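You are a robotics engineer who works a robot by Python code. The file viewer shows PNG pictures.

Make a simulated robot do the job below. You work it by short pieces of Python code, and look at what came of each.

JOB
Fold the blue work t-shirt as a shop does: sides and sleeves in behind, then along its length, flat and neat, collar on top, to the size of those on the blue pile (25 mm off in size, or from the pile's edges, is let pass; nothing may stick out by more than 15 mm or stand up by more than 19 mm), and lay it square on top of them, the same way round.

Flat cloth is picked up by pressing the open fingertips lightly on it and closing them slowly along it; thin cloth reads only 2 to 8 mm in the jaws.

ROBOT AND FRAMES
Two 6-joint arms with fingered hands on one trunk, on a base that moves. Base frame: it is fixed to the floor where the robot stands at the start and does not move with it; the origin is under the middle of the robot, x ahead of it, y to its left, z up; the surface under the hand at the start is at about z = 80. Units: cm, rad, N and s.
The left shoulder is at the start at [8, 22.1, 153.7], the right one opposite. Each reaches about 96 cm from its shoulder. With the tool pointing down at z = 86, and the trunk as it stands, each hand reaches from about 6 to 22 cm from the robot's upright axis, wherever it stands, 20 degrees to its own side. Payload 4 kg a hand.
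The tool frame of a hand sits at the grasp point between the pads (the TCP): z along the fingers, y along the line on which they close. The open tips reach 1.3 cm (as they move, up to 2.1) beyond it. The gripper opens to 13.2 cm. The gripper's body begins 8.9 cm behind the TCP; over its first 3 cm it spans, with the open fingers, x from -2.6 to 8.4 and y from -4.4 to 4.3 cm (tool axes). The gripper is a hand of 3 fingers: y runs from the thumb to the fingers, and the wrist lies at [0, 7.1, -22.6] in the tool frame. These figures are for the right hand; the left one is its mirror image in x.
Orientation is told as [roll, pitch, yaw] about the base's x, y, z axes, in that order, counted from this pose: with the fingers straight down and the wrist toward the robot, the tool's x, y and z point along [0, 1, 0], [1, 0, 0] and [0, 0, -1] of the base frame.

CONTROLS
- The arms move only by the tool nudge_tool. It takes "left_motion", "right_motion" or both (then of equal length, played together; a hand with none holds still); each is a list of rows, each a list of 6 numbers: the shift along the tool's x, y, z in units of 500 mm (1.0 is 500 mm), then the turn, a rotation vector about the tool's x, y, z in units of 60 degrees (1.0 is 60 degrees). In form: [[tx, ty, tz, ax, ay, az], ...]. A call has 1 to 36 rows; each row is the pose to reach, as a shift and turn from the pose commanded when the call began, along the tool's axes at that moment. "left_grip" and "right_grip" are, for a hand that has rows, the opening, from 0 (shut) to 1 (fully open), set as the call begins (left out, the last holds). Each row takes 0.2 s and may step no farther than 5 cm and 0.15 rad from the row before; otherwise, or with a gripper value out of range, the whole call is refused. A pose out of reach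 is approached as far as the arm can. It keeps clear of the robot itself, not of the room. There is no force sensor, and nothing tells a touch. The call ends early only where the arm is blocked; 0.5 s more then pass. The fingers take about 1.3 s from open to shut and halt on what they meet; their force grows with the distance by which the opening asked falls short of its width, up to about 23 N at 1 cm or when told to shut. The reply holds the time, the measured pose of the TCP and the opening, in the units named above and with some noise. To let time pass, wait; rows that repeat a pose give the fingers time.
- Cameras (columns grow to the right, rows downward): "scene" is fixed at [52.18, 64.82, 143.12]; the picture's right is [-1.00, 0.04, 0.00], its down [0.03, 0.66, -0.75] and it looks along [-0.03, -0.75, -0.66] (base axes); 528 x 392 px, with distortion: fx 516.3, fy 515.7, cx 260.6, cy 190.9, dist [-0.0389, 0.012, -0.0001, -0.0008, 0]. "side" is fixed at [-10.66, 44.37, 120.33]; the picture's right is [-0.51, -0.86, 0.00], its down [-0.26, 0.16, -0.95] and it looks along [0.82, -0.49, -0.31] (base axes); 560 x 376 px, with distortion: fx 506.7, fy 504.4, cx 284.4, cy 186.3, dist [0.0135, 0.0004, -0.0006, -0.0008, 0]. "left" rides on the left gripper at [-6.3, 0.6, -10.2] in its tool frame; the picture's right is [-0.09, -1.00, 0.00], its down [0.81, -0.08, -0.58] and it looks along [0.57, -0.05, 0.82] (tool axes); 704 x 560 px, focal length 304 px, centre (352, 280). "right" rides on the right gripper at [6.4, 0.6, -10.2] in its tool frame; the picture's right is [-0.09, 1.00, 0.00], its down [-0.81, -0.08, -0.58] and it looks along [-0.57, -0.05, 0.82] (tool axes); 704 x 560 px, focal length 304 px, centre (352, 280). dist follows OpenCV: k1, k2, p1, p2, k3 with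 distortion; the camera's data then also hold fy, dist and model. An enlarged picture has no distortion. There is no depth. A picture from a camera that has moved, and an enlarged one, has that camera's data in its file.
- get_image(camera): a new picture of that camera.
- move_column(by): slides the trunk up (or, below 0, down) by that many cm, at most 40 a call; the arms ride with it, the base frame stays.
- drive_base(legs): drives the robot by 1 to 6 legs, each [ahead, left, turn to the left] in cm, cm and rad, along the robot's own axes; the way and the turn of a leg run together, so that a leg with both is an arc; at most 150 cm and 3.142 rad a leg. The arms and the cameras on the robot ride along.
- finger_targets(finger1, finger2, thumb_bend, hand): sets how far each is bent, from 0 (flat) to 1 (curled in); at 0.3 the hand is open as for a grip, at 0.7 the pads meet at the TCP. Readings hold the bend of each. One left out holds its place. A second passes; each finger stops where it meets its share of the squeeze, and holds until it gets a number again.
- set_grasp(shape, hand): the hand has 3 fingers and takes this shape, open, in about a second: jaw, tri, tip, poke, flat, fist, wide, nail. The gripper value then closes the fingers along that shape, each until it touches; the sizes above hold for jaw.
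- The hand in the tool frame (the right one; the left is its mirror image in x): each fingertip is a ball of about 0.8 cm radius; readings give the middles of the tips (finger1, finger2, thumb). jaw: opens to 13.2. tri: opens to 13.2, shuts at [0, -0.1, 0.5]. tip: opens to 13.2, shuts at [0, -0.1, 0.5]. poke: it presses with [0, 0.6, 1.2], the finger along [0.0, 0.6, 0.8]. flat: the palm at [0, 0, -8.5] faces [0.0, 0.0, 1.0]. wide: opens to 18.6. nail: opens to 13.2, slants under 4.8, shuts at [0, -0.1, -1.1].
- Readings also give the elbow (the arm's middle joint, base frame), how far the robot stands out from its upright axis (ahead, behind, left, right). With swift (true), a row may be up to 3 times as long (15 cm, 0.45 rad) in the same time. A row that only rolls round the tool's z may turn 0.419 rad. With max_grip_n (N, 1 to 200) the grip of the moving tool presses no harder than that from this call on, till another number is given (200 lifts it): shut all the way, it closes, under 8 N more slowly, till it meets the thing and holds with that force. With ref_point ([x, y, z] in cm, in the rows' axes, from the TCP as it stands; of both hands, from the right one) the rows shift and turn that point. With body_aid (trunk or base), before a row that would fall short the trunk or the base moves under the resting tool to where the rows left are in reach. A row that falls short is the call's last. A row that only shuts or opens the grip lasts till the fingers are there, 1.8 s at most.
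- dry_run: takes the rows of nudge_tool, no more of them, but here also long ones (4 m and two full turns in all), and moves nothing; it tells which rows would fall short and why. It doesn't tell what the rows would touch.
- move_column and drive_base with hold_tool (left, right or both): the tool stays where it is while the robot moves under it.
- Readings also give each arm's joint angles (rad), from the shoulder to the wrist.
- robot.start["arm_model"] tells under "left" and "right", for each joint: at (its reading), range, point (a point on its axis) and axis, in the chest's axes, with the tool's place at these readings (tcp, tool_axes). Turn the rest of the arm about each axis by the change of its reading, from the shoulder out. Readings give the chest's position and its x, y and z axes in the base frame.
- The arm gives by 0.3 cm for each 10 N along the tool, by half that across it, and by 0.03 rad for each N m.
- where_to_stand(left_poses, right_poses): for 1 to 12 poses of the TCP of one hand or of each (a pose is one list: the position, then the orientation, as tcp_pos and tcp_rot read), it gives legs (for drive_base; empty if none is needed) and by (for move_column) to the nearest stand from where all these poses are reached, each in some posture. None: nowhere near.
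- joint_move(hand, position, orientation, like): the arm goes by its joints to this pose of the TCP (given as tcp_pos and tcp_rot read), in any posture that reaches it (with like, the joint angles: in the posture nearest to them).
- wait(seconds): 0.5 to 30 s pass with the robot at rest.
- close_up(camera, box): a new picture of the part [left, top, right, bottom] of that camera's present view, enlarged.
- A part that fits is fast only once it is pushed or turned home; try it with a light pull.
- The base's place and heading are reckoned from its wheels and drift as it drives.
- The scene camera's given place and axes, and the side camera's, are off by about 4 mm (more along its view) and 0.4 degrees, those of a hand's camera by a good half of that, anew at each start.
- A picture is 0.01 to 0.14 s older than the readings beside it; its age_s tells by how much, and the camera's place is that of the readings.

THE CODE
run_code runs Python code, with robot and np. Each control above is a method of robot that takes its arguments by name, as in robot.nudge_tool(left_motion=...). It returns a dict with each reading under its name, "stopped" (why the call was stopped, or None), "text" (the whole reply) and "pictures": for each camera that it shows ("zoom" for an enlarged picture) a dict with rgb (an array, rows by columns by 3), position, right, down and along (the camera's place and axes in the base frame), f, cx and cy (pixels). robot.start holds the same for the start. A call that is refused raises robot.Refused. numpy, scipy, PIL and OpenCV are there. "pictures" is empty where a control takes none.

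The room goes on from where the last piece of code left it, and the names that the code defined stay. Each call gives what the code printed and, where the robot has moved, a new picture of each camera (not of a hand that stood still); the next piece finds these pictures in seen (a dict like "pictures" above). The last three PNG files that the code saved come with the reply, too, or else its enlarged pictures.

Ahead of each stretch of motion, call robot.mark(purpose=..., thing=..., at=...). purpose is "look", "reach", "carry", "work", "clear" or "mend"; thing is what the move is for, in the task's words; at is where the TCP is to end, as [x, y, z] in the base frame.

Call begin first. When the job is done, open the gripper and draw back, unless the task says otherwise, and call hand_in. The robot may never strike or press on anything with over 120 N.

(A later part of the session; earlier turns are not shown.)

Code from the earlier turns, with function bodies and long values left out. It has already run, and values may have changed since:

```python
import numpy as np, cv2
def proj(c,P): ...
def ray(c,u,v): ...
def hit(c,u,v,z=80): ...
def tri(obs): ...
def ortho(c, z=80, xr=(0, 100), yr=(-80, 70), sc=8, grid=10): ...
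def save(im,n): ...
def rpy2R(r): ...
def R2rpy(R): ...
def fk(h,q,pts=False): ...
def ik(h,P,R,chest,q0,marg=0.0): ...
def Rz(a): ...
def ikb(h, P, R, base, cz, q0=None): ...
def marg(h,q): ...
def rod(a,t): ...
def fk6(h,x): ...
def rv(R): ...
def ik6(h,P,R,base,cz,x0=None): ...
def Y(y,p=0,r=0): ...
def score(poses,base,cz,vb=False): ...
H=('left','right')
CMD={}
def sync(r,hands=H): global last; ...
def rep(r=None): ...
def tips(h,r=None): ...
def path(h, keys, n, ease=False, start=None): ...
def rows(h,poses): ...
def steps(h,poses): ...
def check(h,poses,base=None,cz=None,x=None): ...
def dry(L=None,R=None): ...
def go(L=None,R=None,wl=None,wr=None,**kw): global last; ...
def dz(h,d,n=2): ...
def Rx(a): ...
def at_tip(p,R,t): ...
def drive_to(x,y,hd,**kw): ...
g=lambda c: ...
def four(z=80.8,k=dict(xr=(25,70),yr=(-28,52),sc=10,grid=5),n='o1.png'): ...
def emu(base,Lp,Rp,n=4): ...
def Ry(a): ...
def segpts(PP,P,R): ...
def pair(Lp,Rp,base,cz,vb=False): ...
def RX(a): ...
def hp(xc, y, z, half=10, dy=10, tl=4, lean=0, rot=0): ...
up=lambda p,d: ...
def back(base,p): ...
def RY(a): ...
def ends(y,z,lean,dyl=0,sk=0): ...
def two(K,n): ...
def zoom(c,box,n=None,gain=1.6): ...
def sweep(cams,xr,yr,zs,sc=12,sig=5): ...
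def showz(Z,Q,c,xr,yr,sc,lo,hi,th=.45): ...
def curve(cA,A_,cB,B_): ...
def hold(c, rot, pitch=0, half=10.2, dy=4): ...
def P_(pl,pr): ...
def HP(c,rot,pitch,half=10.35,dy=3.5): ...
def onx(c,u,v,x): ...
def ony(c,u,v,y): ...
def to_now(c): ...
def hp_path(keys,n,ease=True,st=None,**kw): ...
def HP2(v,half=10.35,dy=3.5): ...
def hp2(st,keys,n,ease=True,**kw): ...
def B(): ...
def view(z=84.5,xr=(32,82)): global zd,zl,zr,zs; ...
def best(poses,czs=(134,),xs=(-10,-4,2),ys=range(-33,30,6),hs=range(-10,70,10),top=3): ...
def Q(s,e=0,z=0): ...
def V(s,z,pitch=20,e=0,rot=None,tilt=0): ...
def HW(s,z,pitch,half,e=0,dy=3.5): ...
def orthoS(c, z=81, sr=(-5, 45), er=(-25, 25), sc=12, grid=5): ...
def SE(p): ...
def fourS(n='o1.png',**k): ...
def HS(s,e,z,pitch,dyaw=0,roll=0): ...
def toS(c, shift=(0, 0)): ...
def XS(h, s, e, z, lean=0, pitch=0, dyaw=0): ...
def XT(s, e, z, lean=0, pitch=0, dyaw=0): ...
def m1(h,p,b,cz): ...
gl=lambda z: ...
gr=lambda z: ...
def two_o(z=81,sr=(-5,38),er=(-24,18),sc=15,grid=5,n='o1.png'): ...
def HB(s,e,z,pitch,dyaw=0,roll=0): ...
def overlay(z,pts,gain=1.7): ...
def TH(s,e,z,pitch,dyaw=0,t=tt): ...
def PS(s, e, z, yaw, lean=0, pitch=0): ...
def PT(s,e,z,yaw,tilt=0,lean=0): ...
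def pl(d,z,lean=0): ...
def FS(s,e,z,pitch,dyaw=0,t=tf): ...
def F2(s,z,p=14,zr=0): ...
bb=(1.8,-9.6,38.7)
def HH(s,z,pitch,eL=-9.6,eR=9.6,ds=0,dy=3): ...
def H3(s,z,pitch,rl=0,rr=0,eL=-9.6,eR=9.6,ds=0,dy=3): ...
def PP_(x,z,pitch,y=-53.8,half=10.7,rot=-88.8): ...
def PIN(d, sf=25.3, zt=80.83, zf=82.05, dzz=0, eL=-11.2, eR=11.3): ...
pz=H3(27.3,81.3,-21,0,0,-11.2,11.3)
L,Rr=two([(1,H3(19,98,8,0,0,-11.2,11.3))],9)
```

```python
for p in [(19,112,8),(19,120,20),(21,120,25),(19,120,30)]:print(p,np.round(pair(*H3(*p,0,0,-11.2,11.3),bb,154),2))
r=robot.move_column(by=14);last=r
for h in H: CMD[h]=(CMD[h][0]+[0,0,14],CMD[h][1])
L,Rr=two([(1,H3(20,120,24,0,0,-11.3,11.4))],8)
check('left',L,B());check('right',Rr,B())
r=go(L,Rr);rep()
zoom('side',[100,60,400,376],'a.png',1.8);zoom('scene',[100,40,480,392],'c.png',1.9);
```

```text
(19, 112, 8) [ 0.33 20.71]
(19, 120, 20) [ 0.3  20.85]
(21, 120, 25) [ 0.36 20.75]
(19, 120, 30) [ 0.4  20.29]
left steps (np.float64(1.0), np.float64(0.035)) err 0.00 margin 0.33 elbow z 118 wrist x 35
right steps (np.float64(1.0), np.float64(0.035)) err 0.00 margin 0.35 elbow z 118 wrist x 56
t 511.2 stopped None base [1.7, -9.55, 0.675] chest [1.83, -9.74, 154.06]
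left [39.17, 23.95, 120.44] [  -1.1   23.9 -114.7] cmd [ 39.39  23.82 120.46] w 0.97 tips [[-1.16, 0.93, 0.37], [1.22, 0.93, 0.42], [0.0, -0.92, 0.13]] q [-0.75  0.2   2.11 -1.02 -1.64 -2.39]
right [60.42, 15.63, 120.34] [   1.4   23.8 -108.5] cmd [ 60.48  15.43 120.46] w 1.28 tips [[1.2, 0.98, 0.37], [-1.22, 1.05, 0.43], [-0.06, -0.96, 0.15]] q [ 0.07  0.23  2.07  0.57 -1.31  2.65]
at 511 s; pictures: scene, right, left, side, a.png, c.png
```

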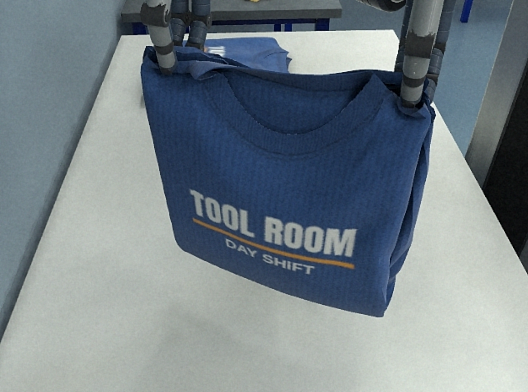

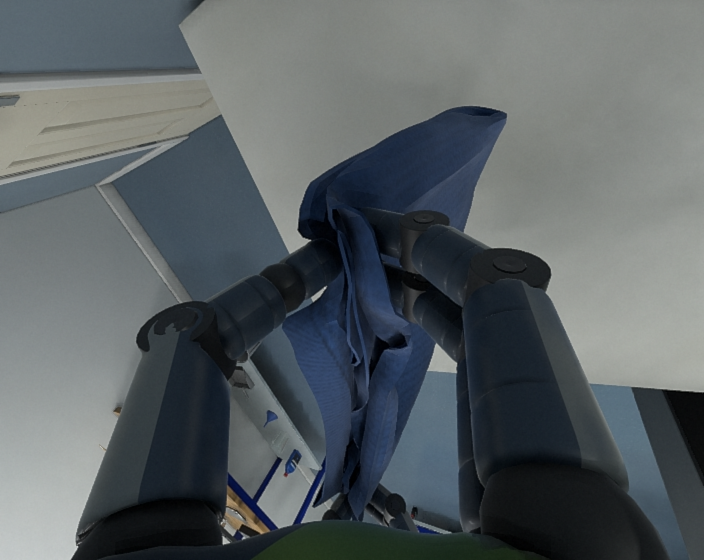

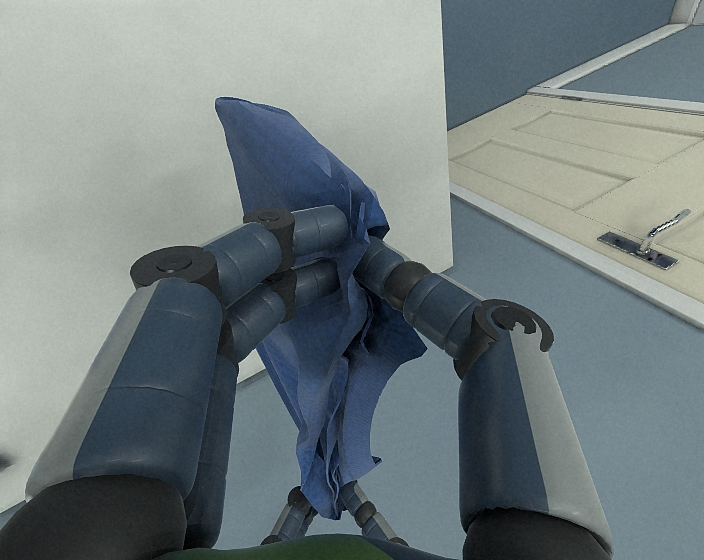

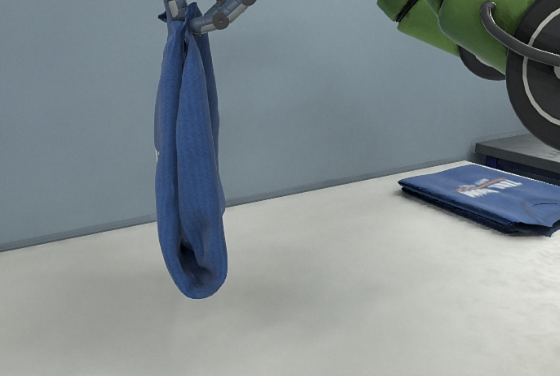

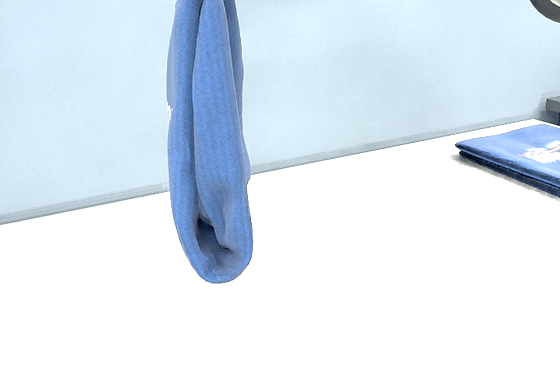

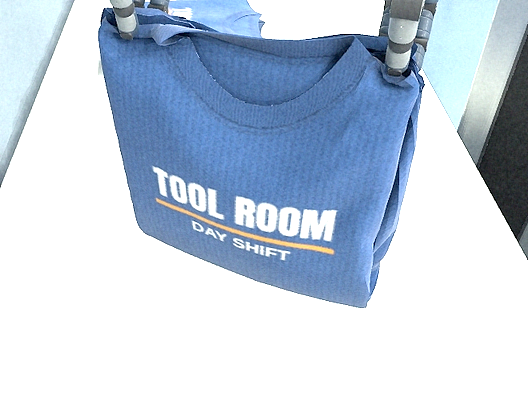

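```python
cs,cd,cl,cr=g('scene'),g('side'),g('left'),g('right')
p,e=tri([(cs,384,316),(cd,200,297)]);print('near nose',SE(p),e)
p,e=tri([(cl,217,98),(cr,400,470)]) if False else (None,None)
# nose corners from the hand cameras, taken to hang straight under the hands
for c,uv in ((cl,(217,98)),(cr,(506,114))):
    print([SE(hit(c,*uv,z)) for z in (87,88.5,90)])
last['robot x, y, heading'][:2]=last['chest position'][:2]
robot.mark(purpose='carry',thing='blue work t-shirt',at=[58.,-35.,120.4])
r=drive_to(3.3,-24.5,-14);rep()
zoom('side',[300,0,560,260],'a.png',1.8);zoom('scene',[100,0,400,160],'c.png',1.9);
```

```text
near nose [ 22.25 -16.07  91.41] [0.7612303057021776, 0.7612303057021855]
[array([ 17.87, -14.18,  87.  ]), array([ 17.78, -14.32,  88.5 ]), array([ 17.7 , -14.45,  90.  ])]
[array([15.6 , 12.46, 87.  ]), array([15.6 , 12.64, 88.5 ]), array([15.6 , 12.82, 90.  ])]
t 514.4 stopped None base [2.82, -24.56, -0.22] chest [3.3, -24.75, 154.06]
left [52.97, -32.74, 120.43] [  -0.9   24.  -165.7] cmd [ 52.97 -32.74 120.43] w 0.86 tips [[-1.23, 0.77, 0.21], [1.23, 0.78, 0.46], [0.02, -0.74, 0.08]] q [-0.75  0.2   2.11 -1.02 -1.64 -2.38]
right [59.81, -54.44, 120.35] [   1.4   23.8 -159.5] cmd [ 59.81 -54.44 120.35] w 1.25 tips [[1.2, 0.98, 0.37], [-1.22, 1.05, 0.43], [-0.01, -0.98, 0.11]] q [ 0.07  0.23  2.07  0.57 -1.31  2.65]
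at 514 s; pictures: scene, right, left, side, a.png, c.png
```

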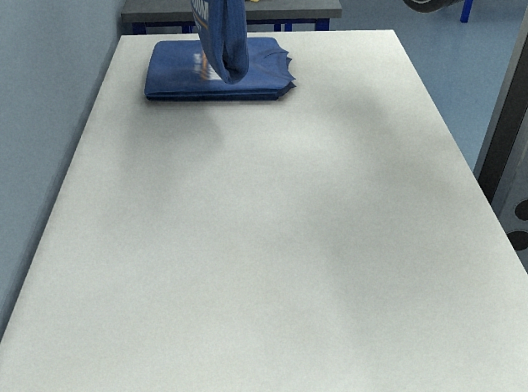

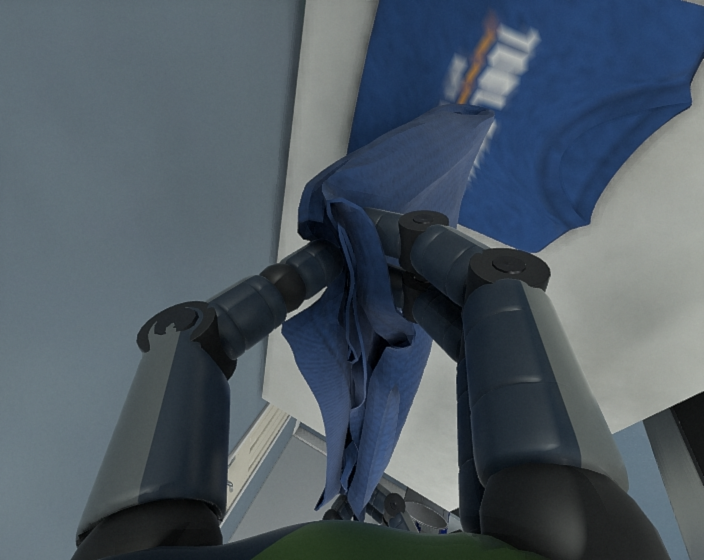

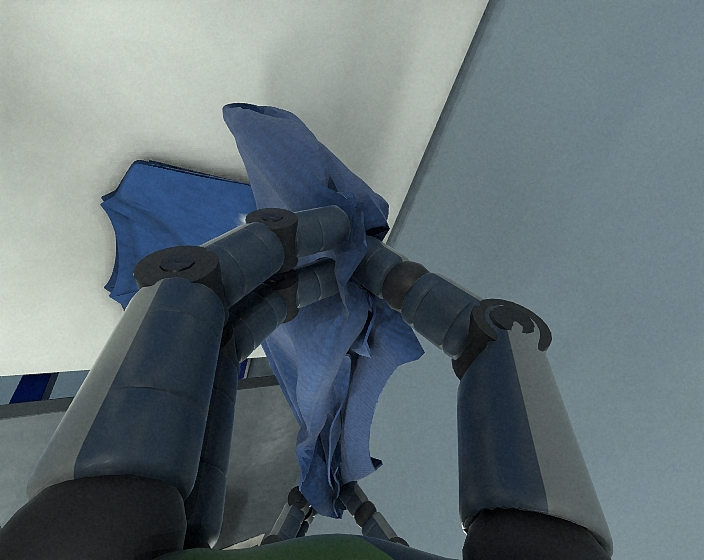

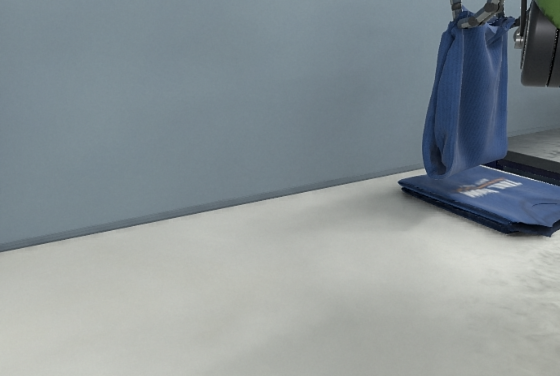

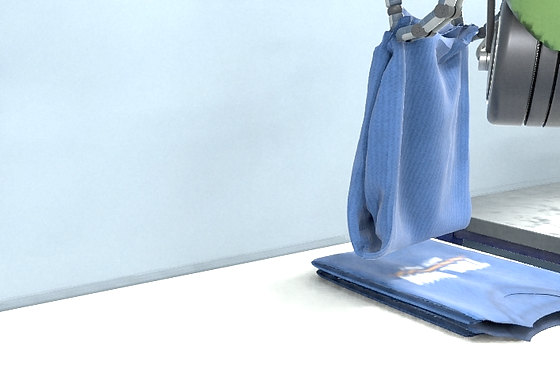

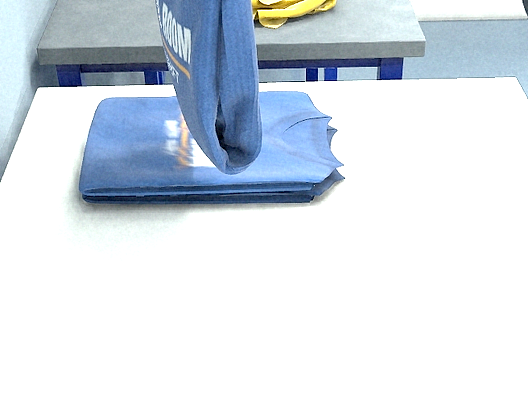

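```python
G_l,G_r=g('left'),g('right')
k=dict(xr=(34,84),yr=(-78,-30),sc=15,grid=5)
def gain(im,gn=1.7): return (255*(np.clip(im/255.*gn,0,1))**.8).astype(np.uint8)
save(np.hstack([gain(ortho(G_l,z=83.4,**k),1.4),gain(ortho(G_r,z=83.4,**k),1.6)]),'o1.png')
cs,cd=g('scene'),g('side')
print(tri([(cs,233,83),(cd,443,180)]))
```

```text
(array([ 54.09, -29.8 ,  90.93]), [0.4404240788300288, 0.4404240788300359])
at 516 s; pictures: o1.png
```

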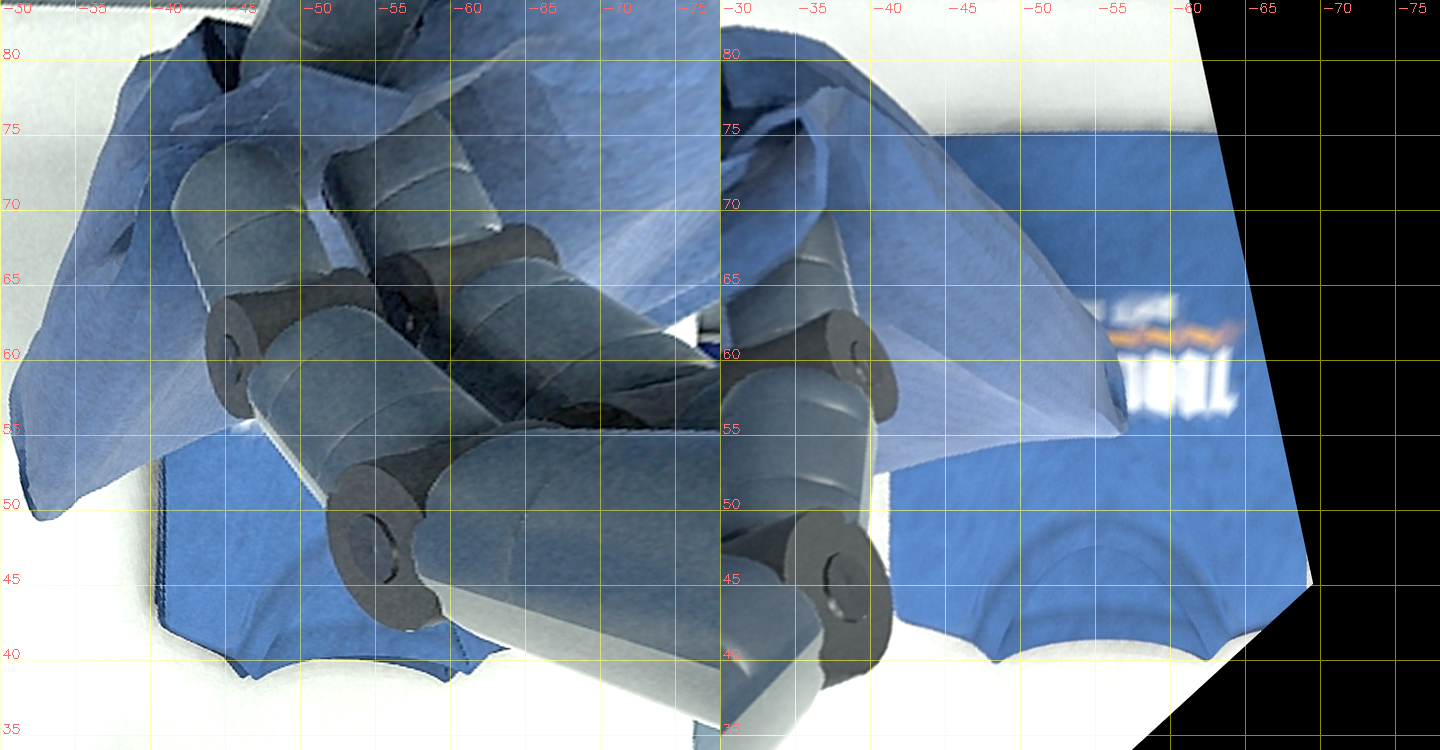

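```python
HALF=np.linalg.norm(CMD['left'][0]-CMD['right'][0])/2;print(HALF)
yc=-54.8;rt=-90
def PL(x,z,pitch,y=None,rot=None,half=None): return HP((x,yc if y is None else y,z),rt if rot is None else rot,pitch,half or HALF,3)
c=(CMD['left'][0]+CMD['right'][0])/2;print(c)
L,Rr=hp2((*c,-72.5,24,0),[(1,(76.0,yc,117.0,rt,32,0))],16,half=HALF,dy=3)
check('left',L,B());check('right',Rr,B());print(dry(L,Rr)['text'][:60])
robot.mark(purpose='carry',thing='blue work t-shirt',at=list(map(float,L[-1][0])))
r=go(L,Rr);rep()
G_l,G_r=g('left'),g('right')
save(np.hstack([gain(ortho(G_l,z=83.4,**k),1.4),gain(ortho(G_r,z=83.4,**k),1.6)]),'o1.png')
zoom('side',[300,0,560,260],'a.png',1.8);zoom('scene',[80,0,320,120],'c.png',1.9);
```

```text
11.376313111021512
[ 56.39 -43.59 120.39]
left steps (np.float64(2.19), np.float64(0.029)) err 0.01 margin 0.38 elbow z 118 wrist x 58
right steps (np.float64(1.73), np.float64(0.029)) err 0.01 margin 0.36 elbow z 118 wrist x 58
every row is in reach
left fingertips at the last pose, as n
t 520.0 stopped None base [2.82, -24.57, -0.22] chest [3.39, -25.01, 154.06]
left [75.97, -43.61, 117.01] [ -2.1  32.  176.4] cmd [ 76.   -43.42 117.  ] w 0.53 tips [[-1.25, 0.7, 0.38], [1.23, 0.78, 0.46], [-0.04, -0.75, 0.2]] q [-0.52  0.57  1.35 -0.85 -0.95 -2.33]
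right [75.94, -66.31, 116.98] [   2.1   32.  -176.3] cmd [ 76.   -66.18 117.  ] w 1.23 tips [[1.2, 0.98, 0.37], [-1.22, 1.05, 0.43], [-0.01, -0.98, 0.11]] q [ 0.13  0.51  1.45  0.52 -0.79  2.61]
at 520 s; pictures: scene, right, left, side, o1.png, a.png, c.png
```

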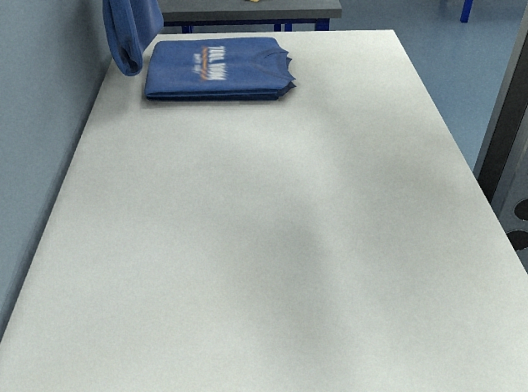

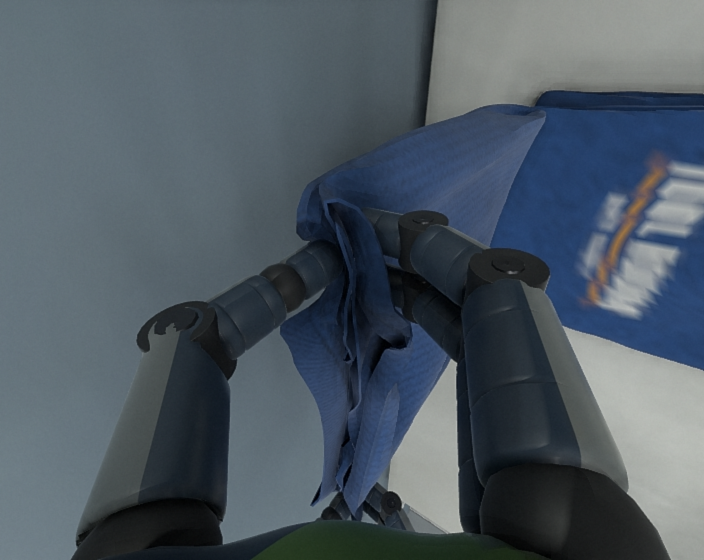

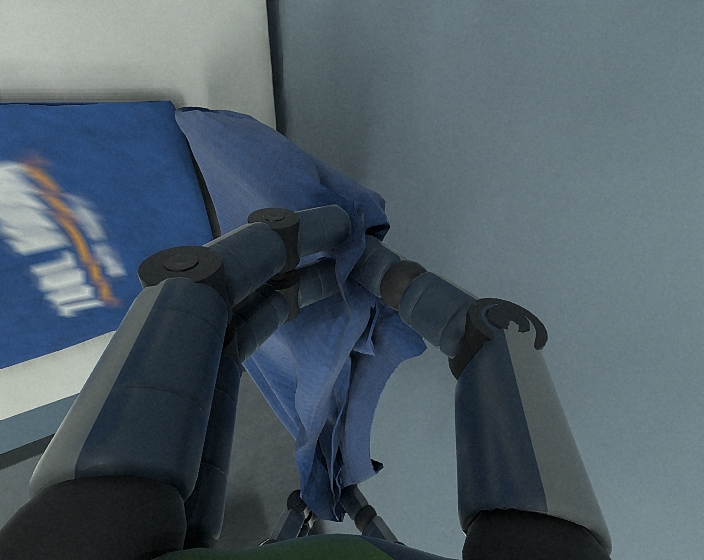

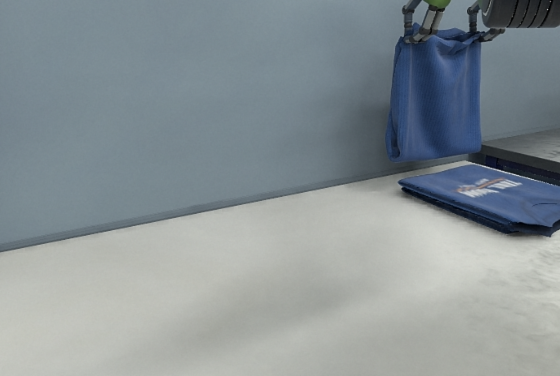

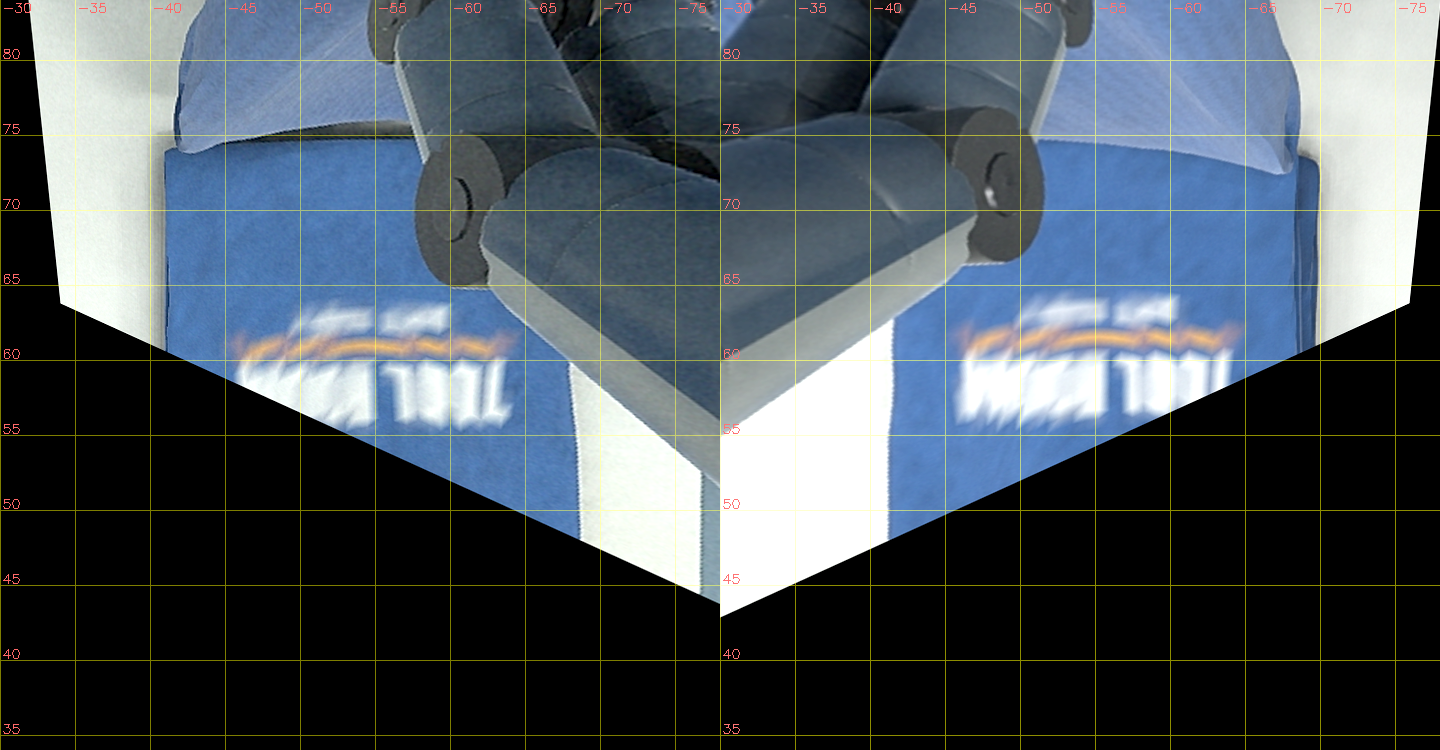

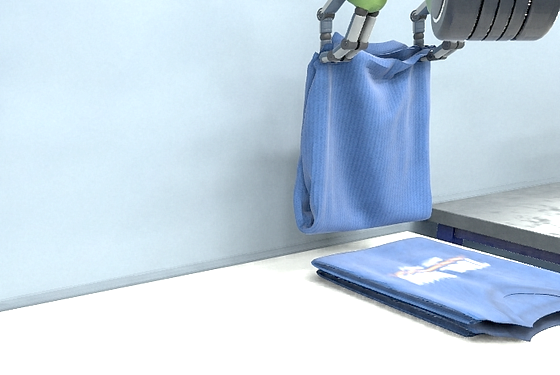

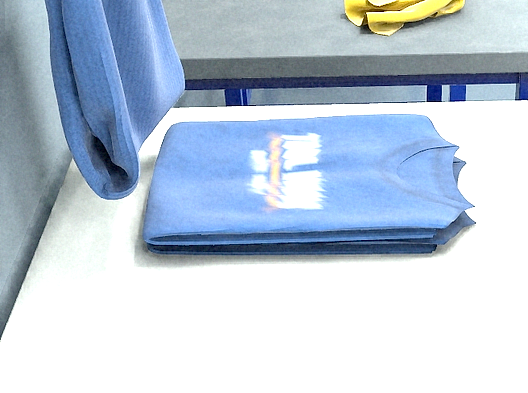

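```python
yc=-55.0
L,Rr=hp2((76,-54.8,117,rt,32,0),[(.35,(73.2,yc,113.3,rt,34,0)),(.6,(70,yc,110.8,rt,36,0)),(1,(64,yc,105.6,rt,40,0))],14,half=HALF,dy=3)
check('left',L,B());check('right',Rr,B())
robot.mark(purpose='carry',thing='blue work t-shirt',at=list(map(float,PL(46,87,40)[0][0])))
r=go(L,Rr);rep()
G_l,G_r=g('left'),g('right')
save(np.hstack([gain(ortho(G_l,z=84.5,**k),1.4),gain(ortho(G_r,z=84.5,**k),1.6)]),'o1.png')
zoom('side',[360,60,560,250],'a.png',1.8);zoom('scene',[100,0,320,120],'c.png',1.9);
```

```text
left steps (np.float64(1.7), np.float64(0.015)) err 0.01 margin 0.67 elbow z 119 wrist x 58
right steps (np.float64(1.7), np.float64(0.015)) err 0.01 margin 0.39 elbow z 117 wrist x 58
t 523.8 stopped None base [2.82, -24.57, -0.22] chest [3.21, -24.97, 154.06]
left [63.97, -43.77, 105.6] [ -2.7  40.  175.9] cmd [ 64.   -43.62 105.6 ] w 0.53 tips [[-1.25, 0.7, 0.38], [1.2, 0.62, 0.43], [-0.04, -0.75, 0.2]] q [-0.72  0.26  1.41 -1.28 -0.94 -1.86]
right [63.92, -66.54, 105.61] [   2.6   39.9 -176.1] cmd [ 64.   -66.38 105.6 ] w 1.23 tips [[1.2, 0.98, 0.37], [-1.22, 1.05, 0.43], [0.01, -1.0, 0.21]] q [ 0.24  0.11  1.61  0.99 -0.58  2.1 ]
at 524 s; pictures: scene, right, left, side, o1.png, a.png, c.png
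```

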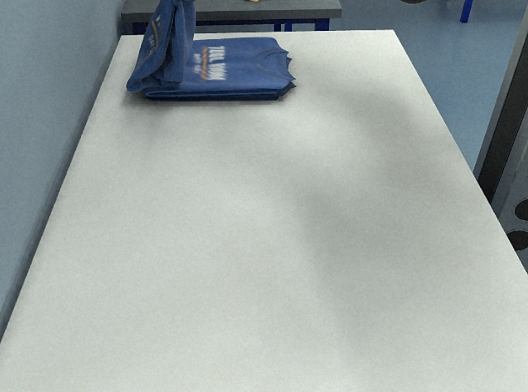

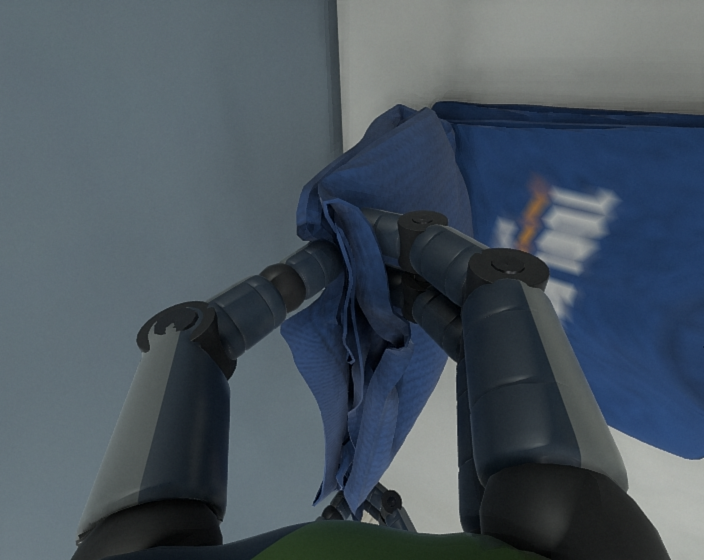

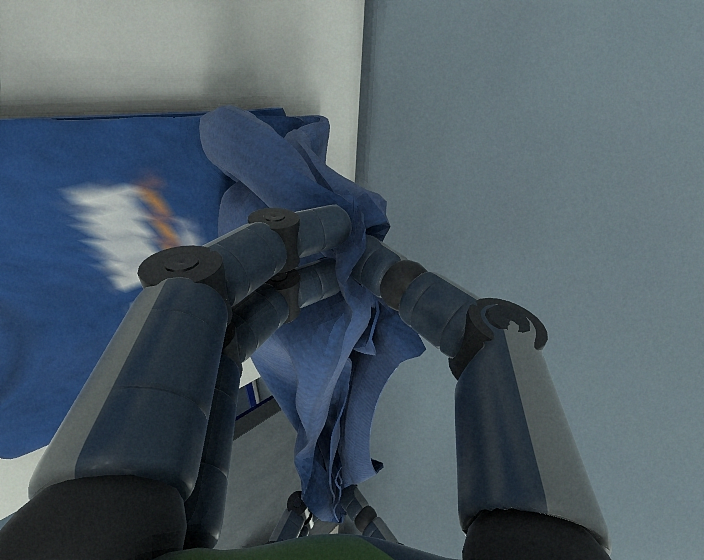

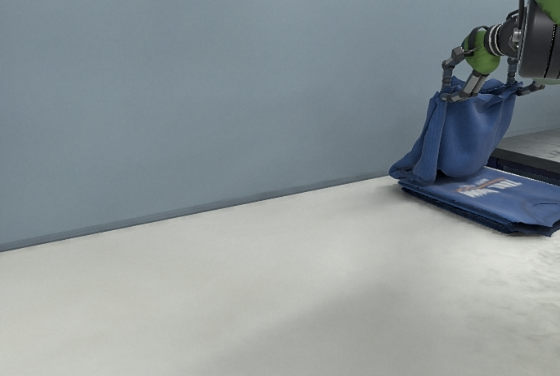

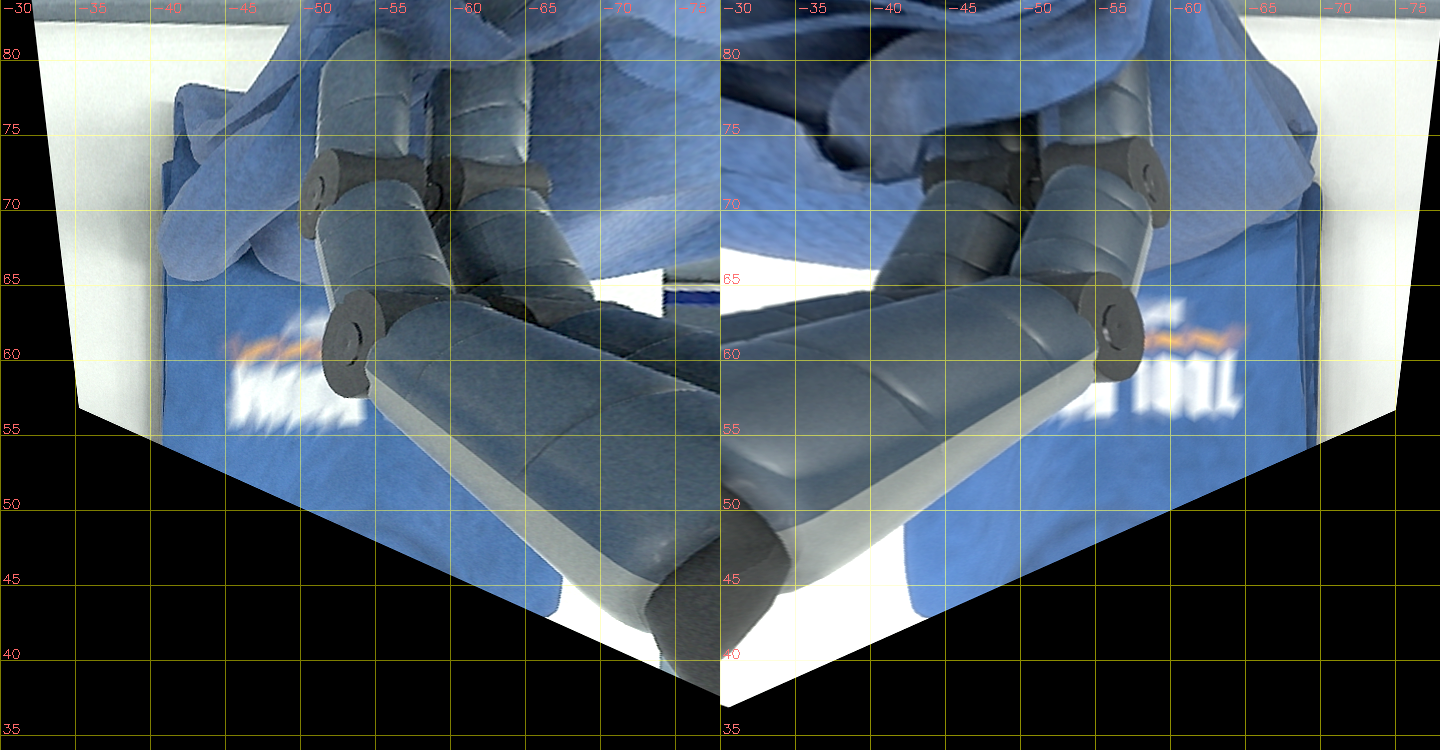

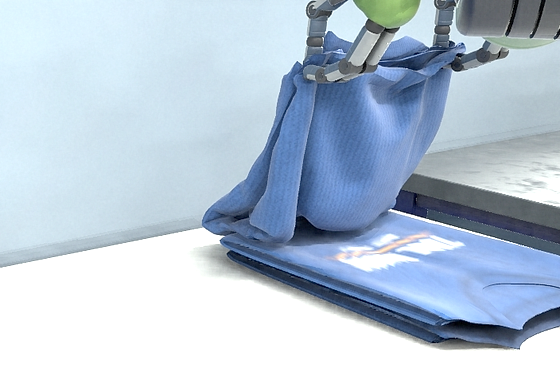

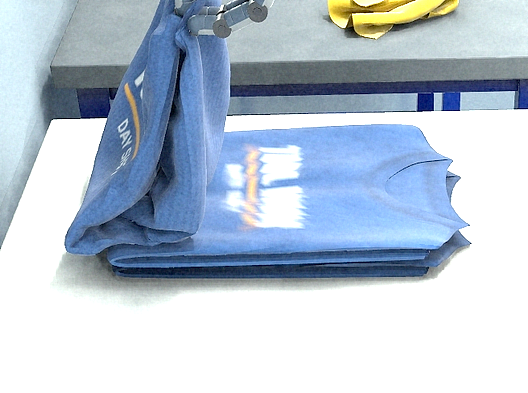

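```python
import inspect
rep()
a=zoom('scene',[100,0,320,120]);b=zoom('side',[360,60,560,250])
def gn(z,gain=1.6): return (255*(np.clip(z['rgb']/255.*gain,0,1))**.8).astype(np.uint8)
save(gn(a),'a.png');save(gn(b),'b.png')
save(np.hstack([gn(g('left')),gn(g('right'))]),'c.png')
```

```text
t 523.8 stopped None base [2.82, -24.57, -0.22] chest [3.21, -24.97, 154.06]
left [63.97, -43.77, 105.6] [ -2.7  40.  175.9] cmd [ 64.   -43.62 105.6 ] w 0.53 tips [[-1.25, 0.7, 0.38], [1.2, 0.62, 0.43], [-0.04, -0.75, 0.2]] q [-0.72  0.26  1.41 -1.28 -0.94 -1.86]
right [63.92, -66.54, 105.61] [   2.6   39.9 -176.1] cmd [ 64.   -66.38 105.6 ] w 1.23 tips [[1.2, 0.98, 0.37], [-1.22, 1.05, 0.43], [0.01, -1.0, 0.21]] q [ 0.24  0.11  1.61  0.99 -0.58  2.1 ]
at 524 s; pictures: a.png, b.png, c.png
```

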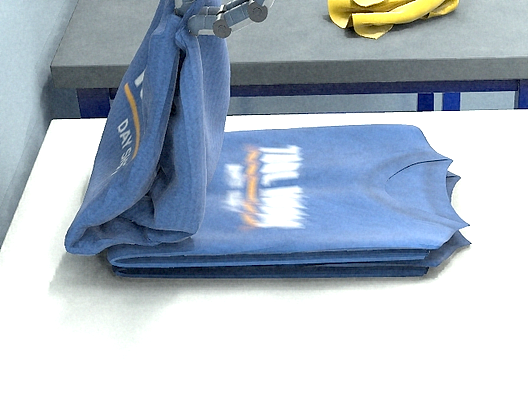

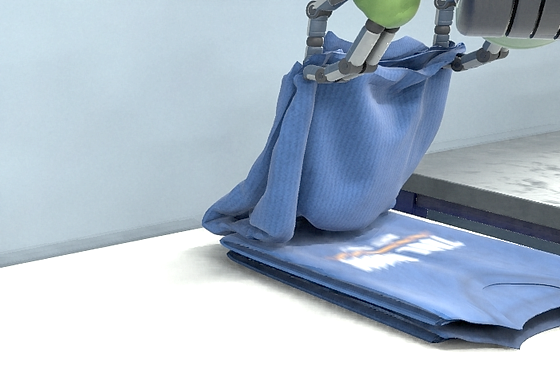

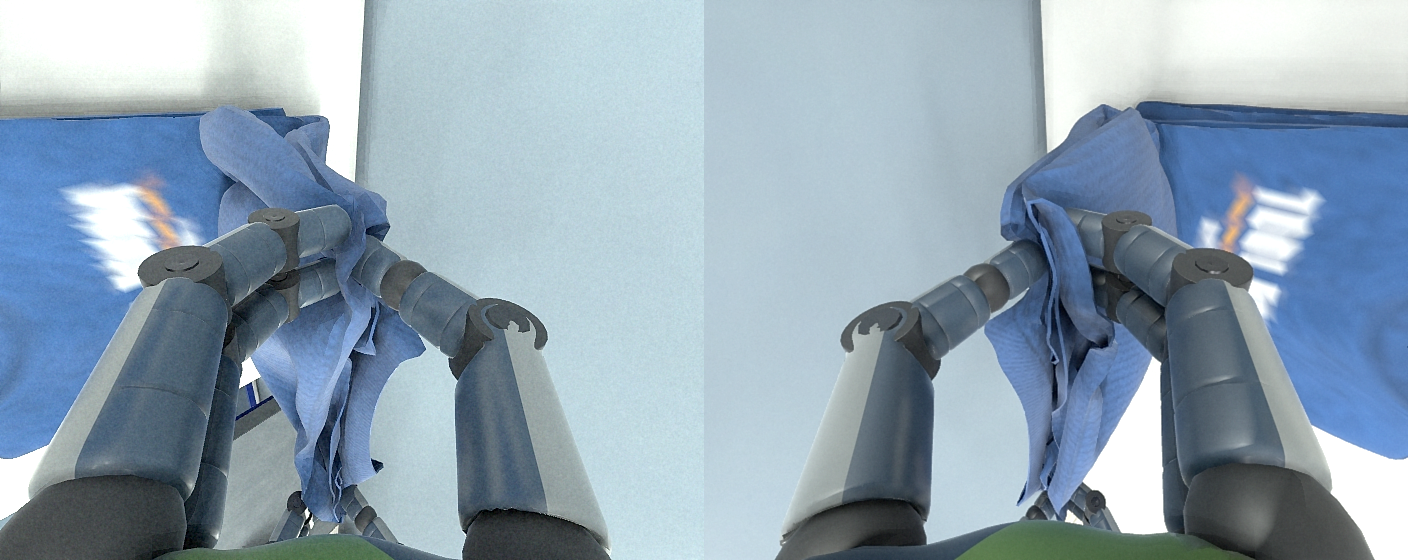

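```python
robot.mark(purpose='carry',thing='blue work t-shirt',at=[52,-55,98])
L,R=hp2((64,yc,105.6,rt,40,0),[(0.5,(58.5,yc,103,rt,40,0)),(1,(53,yc,98.5,rt,40,0))],12,half=HALF,dy=3)
print(steps('left',L),steps('right',R))
go(L,R);rep()
def look():
    a=zoom('scene',[100,0,320,120]);b=zoom('side',[360,60,560,250])
    A=gn(a);Bb=gn(b)
    h=max(A.shape[0],Bb.shape[0]);pad=lambda I:np.vstack([I,np.zeros((h-I.shape[0],I.shape[1],3),np.uint8)])
    save(np.hstack([pad(A),pad(Bb)]),'a.png')
look()
```

```text
(np.float64(1.49), np.float64(0.0)) (np.float64(1.49), np.float64(0.0))
t 527.0 stopped None base [2.82, -24.57, -0.22] chest [3.13, -24.94, 154.06]
left [52.94, -43.76, 98.53] [ -2.7  40.  175.9] cmd [ 53.   -43.62  98.5 ] w 0.53 tips [[-1.25, 0.7, 0.38], [1.2, 0.62, 0.43], [-0.04, -0.75, 0.2]] q [-0.93  0.12  1.39 -1.41 -1.11 -1.62]
right [52.95, -66.49, 98.44] [   2.6   39.8 -176.1] cmd [ 53.   -66.38  98.5 ] w 1.23 tips [[1.2, 0.98, 0.37], [-1.22, 1.05, 0.43], [0.01, -1.0, 0.21]] q [ 0.39 -0.13  1.67  1.33 -0.65  1.71]
at 527 s; pictures: scene, right, left, side, a.png
```

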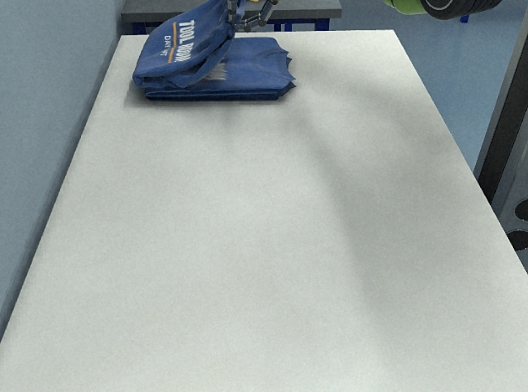

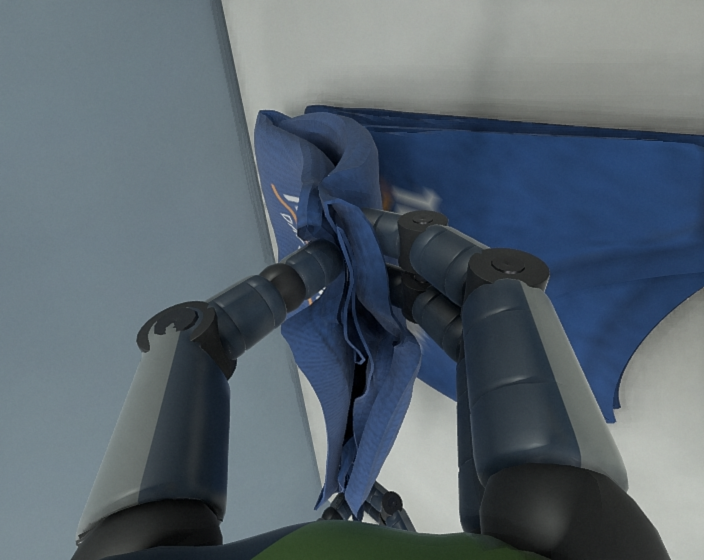

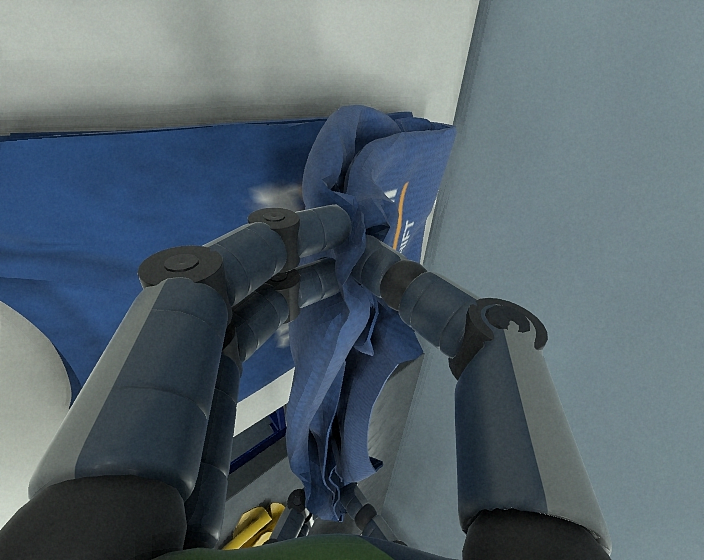

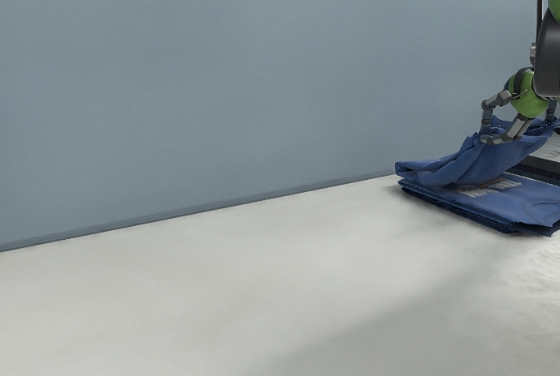

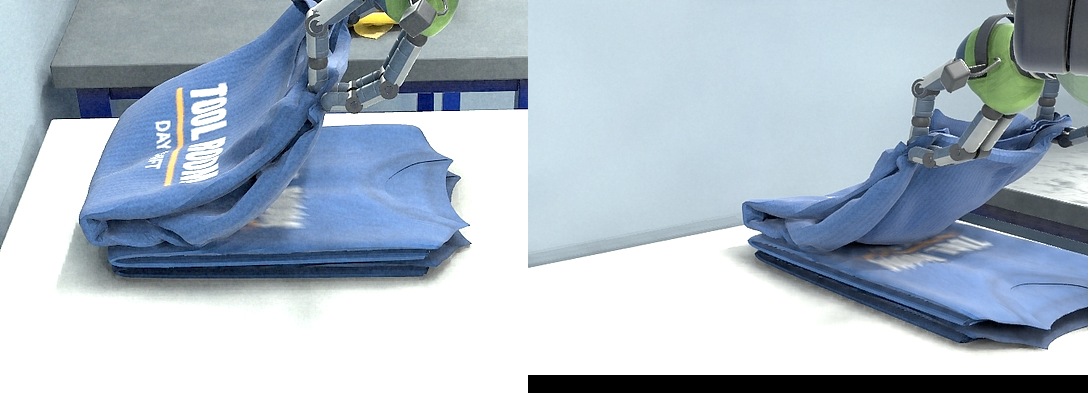

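```python
robot.mark(purpose='carry',thing='blue work t-shirt',at=[48,-55,92])
L,R=hp2((53,yc,98.5,rt,40,0),[(0.5,(50,yc,95.8,rt,40,0)),(1,(47.8,yc,92,rt,40,0))],9,half=HALF,dy=3)
print(steps('left',L),steps('right',R))
go(L,R);rep();look()
save(np.hstack([ortho(g('left'),z=85,**k),ortho(g('right'),z=85,**k)]),'b.png')
```

```text
(np.float64(1.24), np.float64(0.0)) (np.float64(1.24), np.float64(0.0))
t 529.2 stopped None base [2.82, -24.57, -0.22] chest [3.09, -24.94, 154.06]
left [47.77, -43.77, 92.05] [ -2.7  40.1 175.9] cmd [ 47.8  -43.62  92.  ] w 0.53 tips [[-1.25, 0.7, 0.38], [1.2, 0.62, 0.43], [-0.04, -0.75, 0.2]] q [-1.04  0.12  1.19 -1.49 -1.2  -1.39]
right [47.8, -66.49, 92.02] [   2.7   39.8 -176.1] cmd [ 47.8  -66.38  92.  ] w 1.23 tips [[1.2, 0.98, 0.37], [-1.22, 1.05, 0.43], [0.01, -1.0, 0.21]] q [ 0.49 -0.2   1.53  1.57 -0.72  1.38]
at 529 s; pictures: scene, right, left, side, a.png, b.png
```

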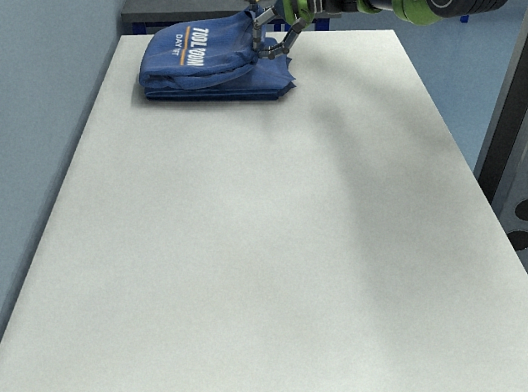

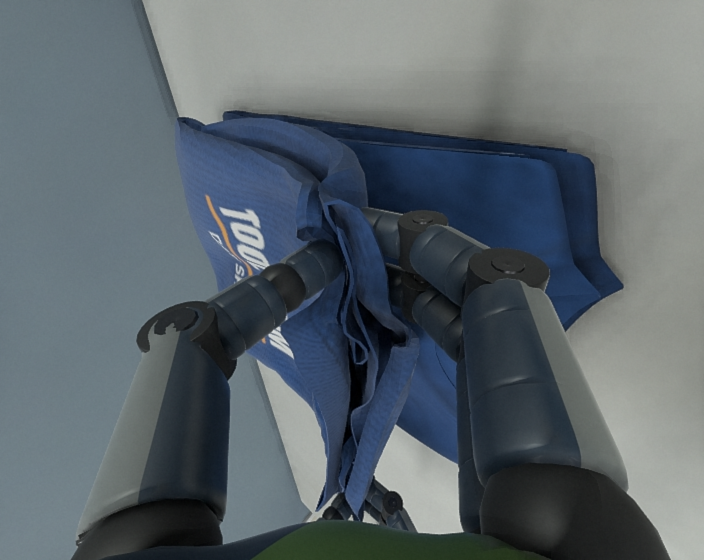

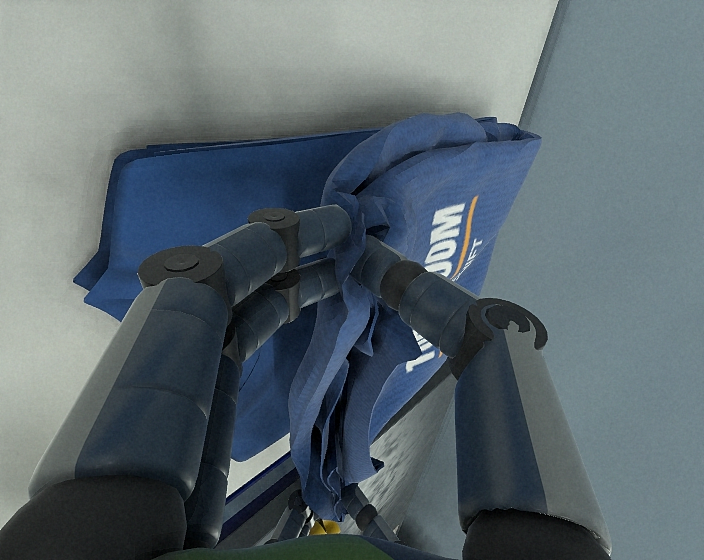

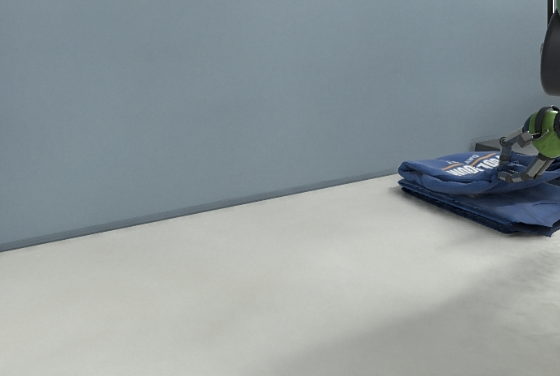

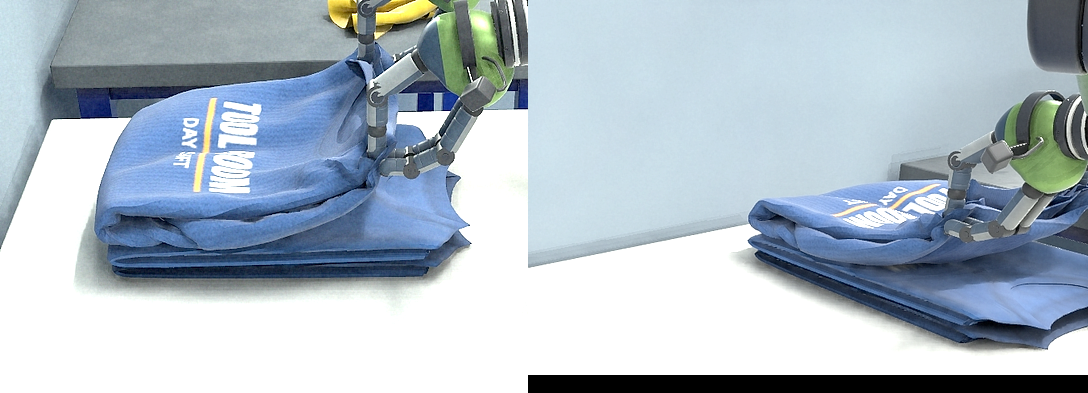

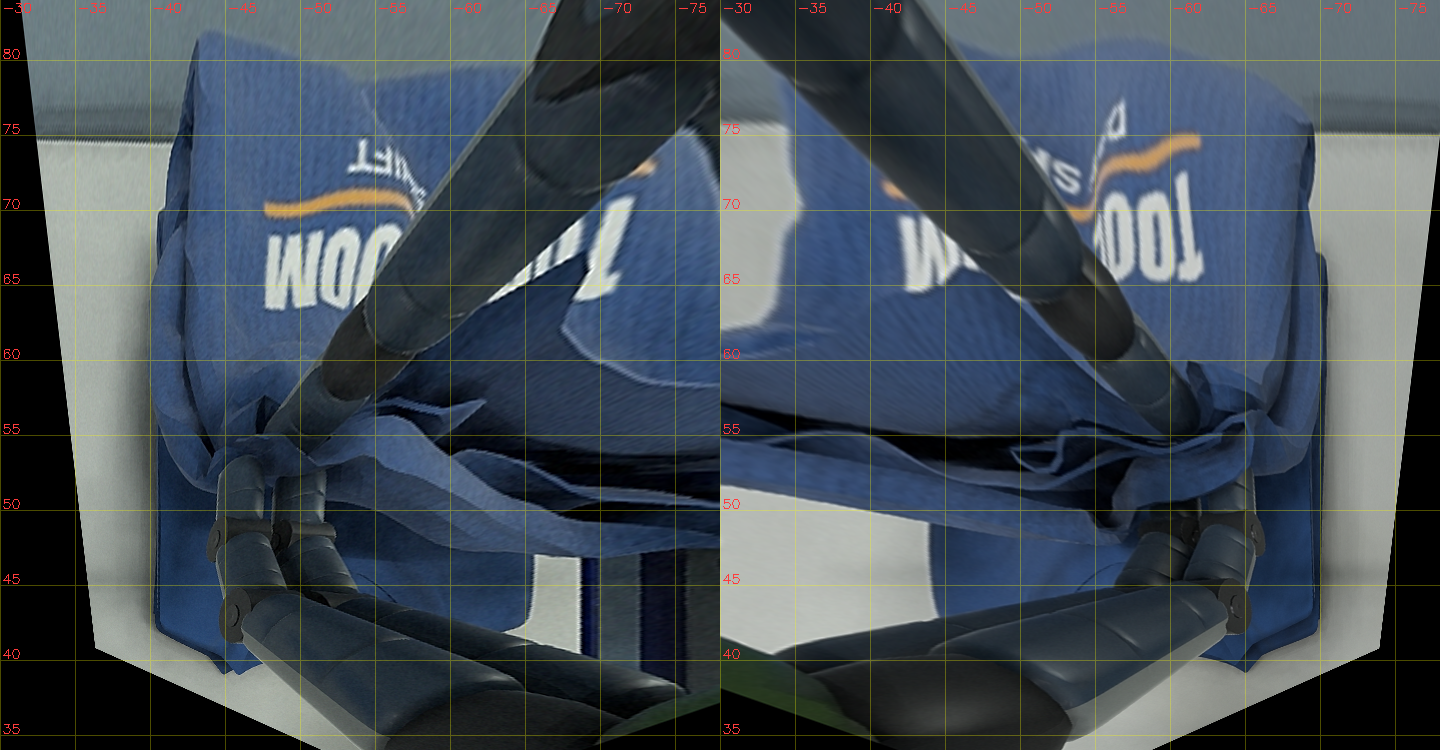

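```python
za=zoom('scene',[130,10,230,110],'a.png');zb=zoom('side',[385,140,485,220],'b.png')
print(za['rgb'].shape,zb['rgb'].shape)
```

```text
(393, 528, 3) (375, 560, 3)
at 529 s; pictures: a.png, b.png
```

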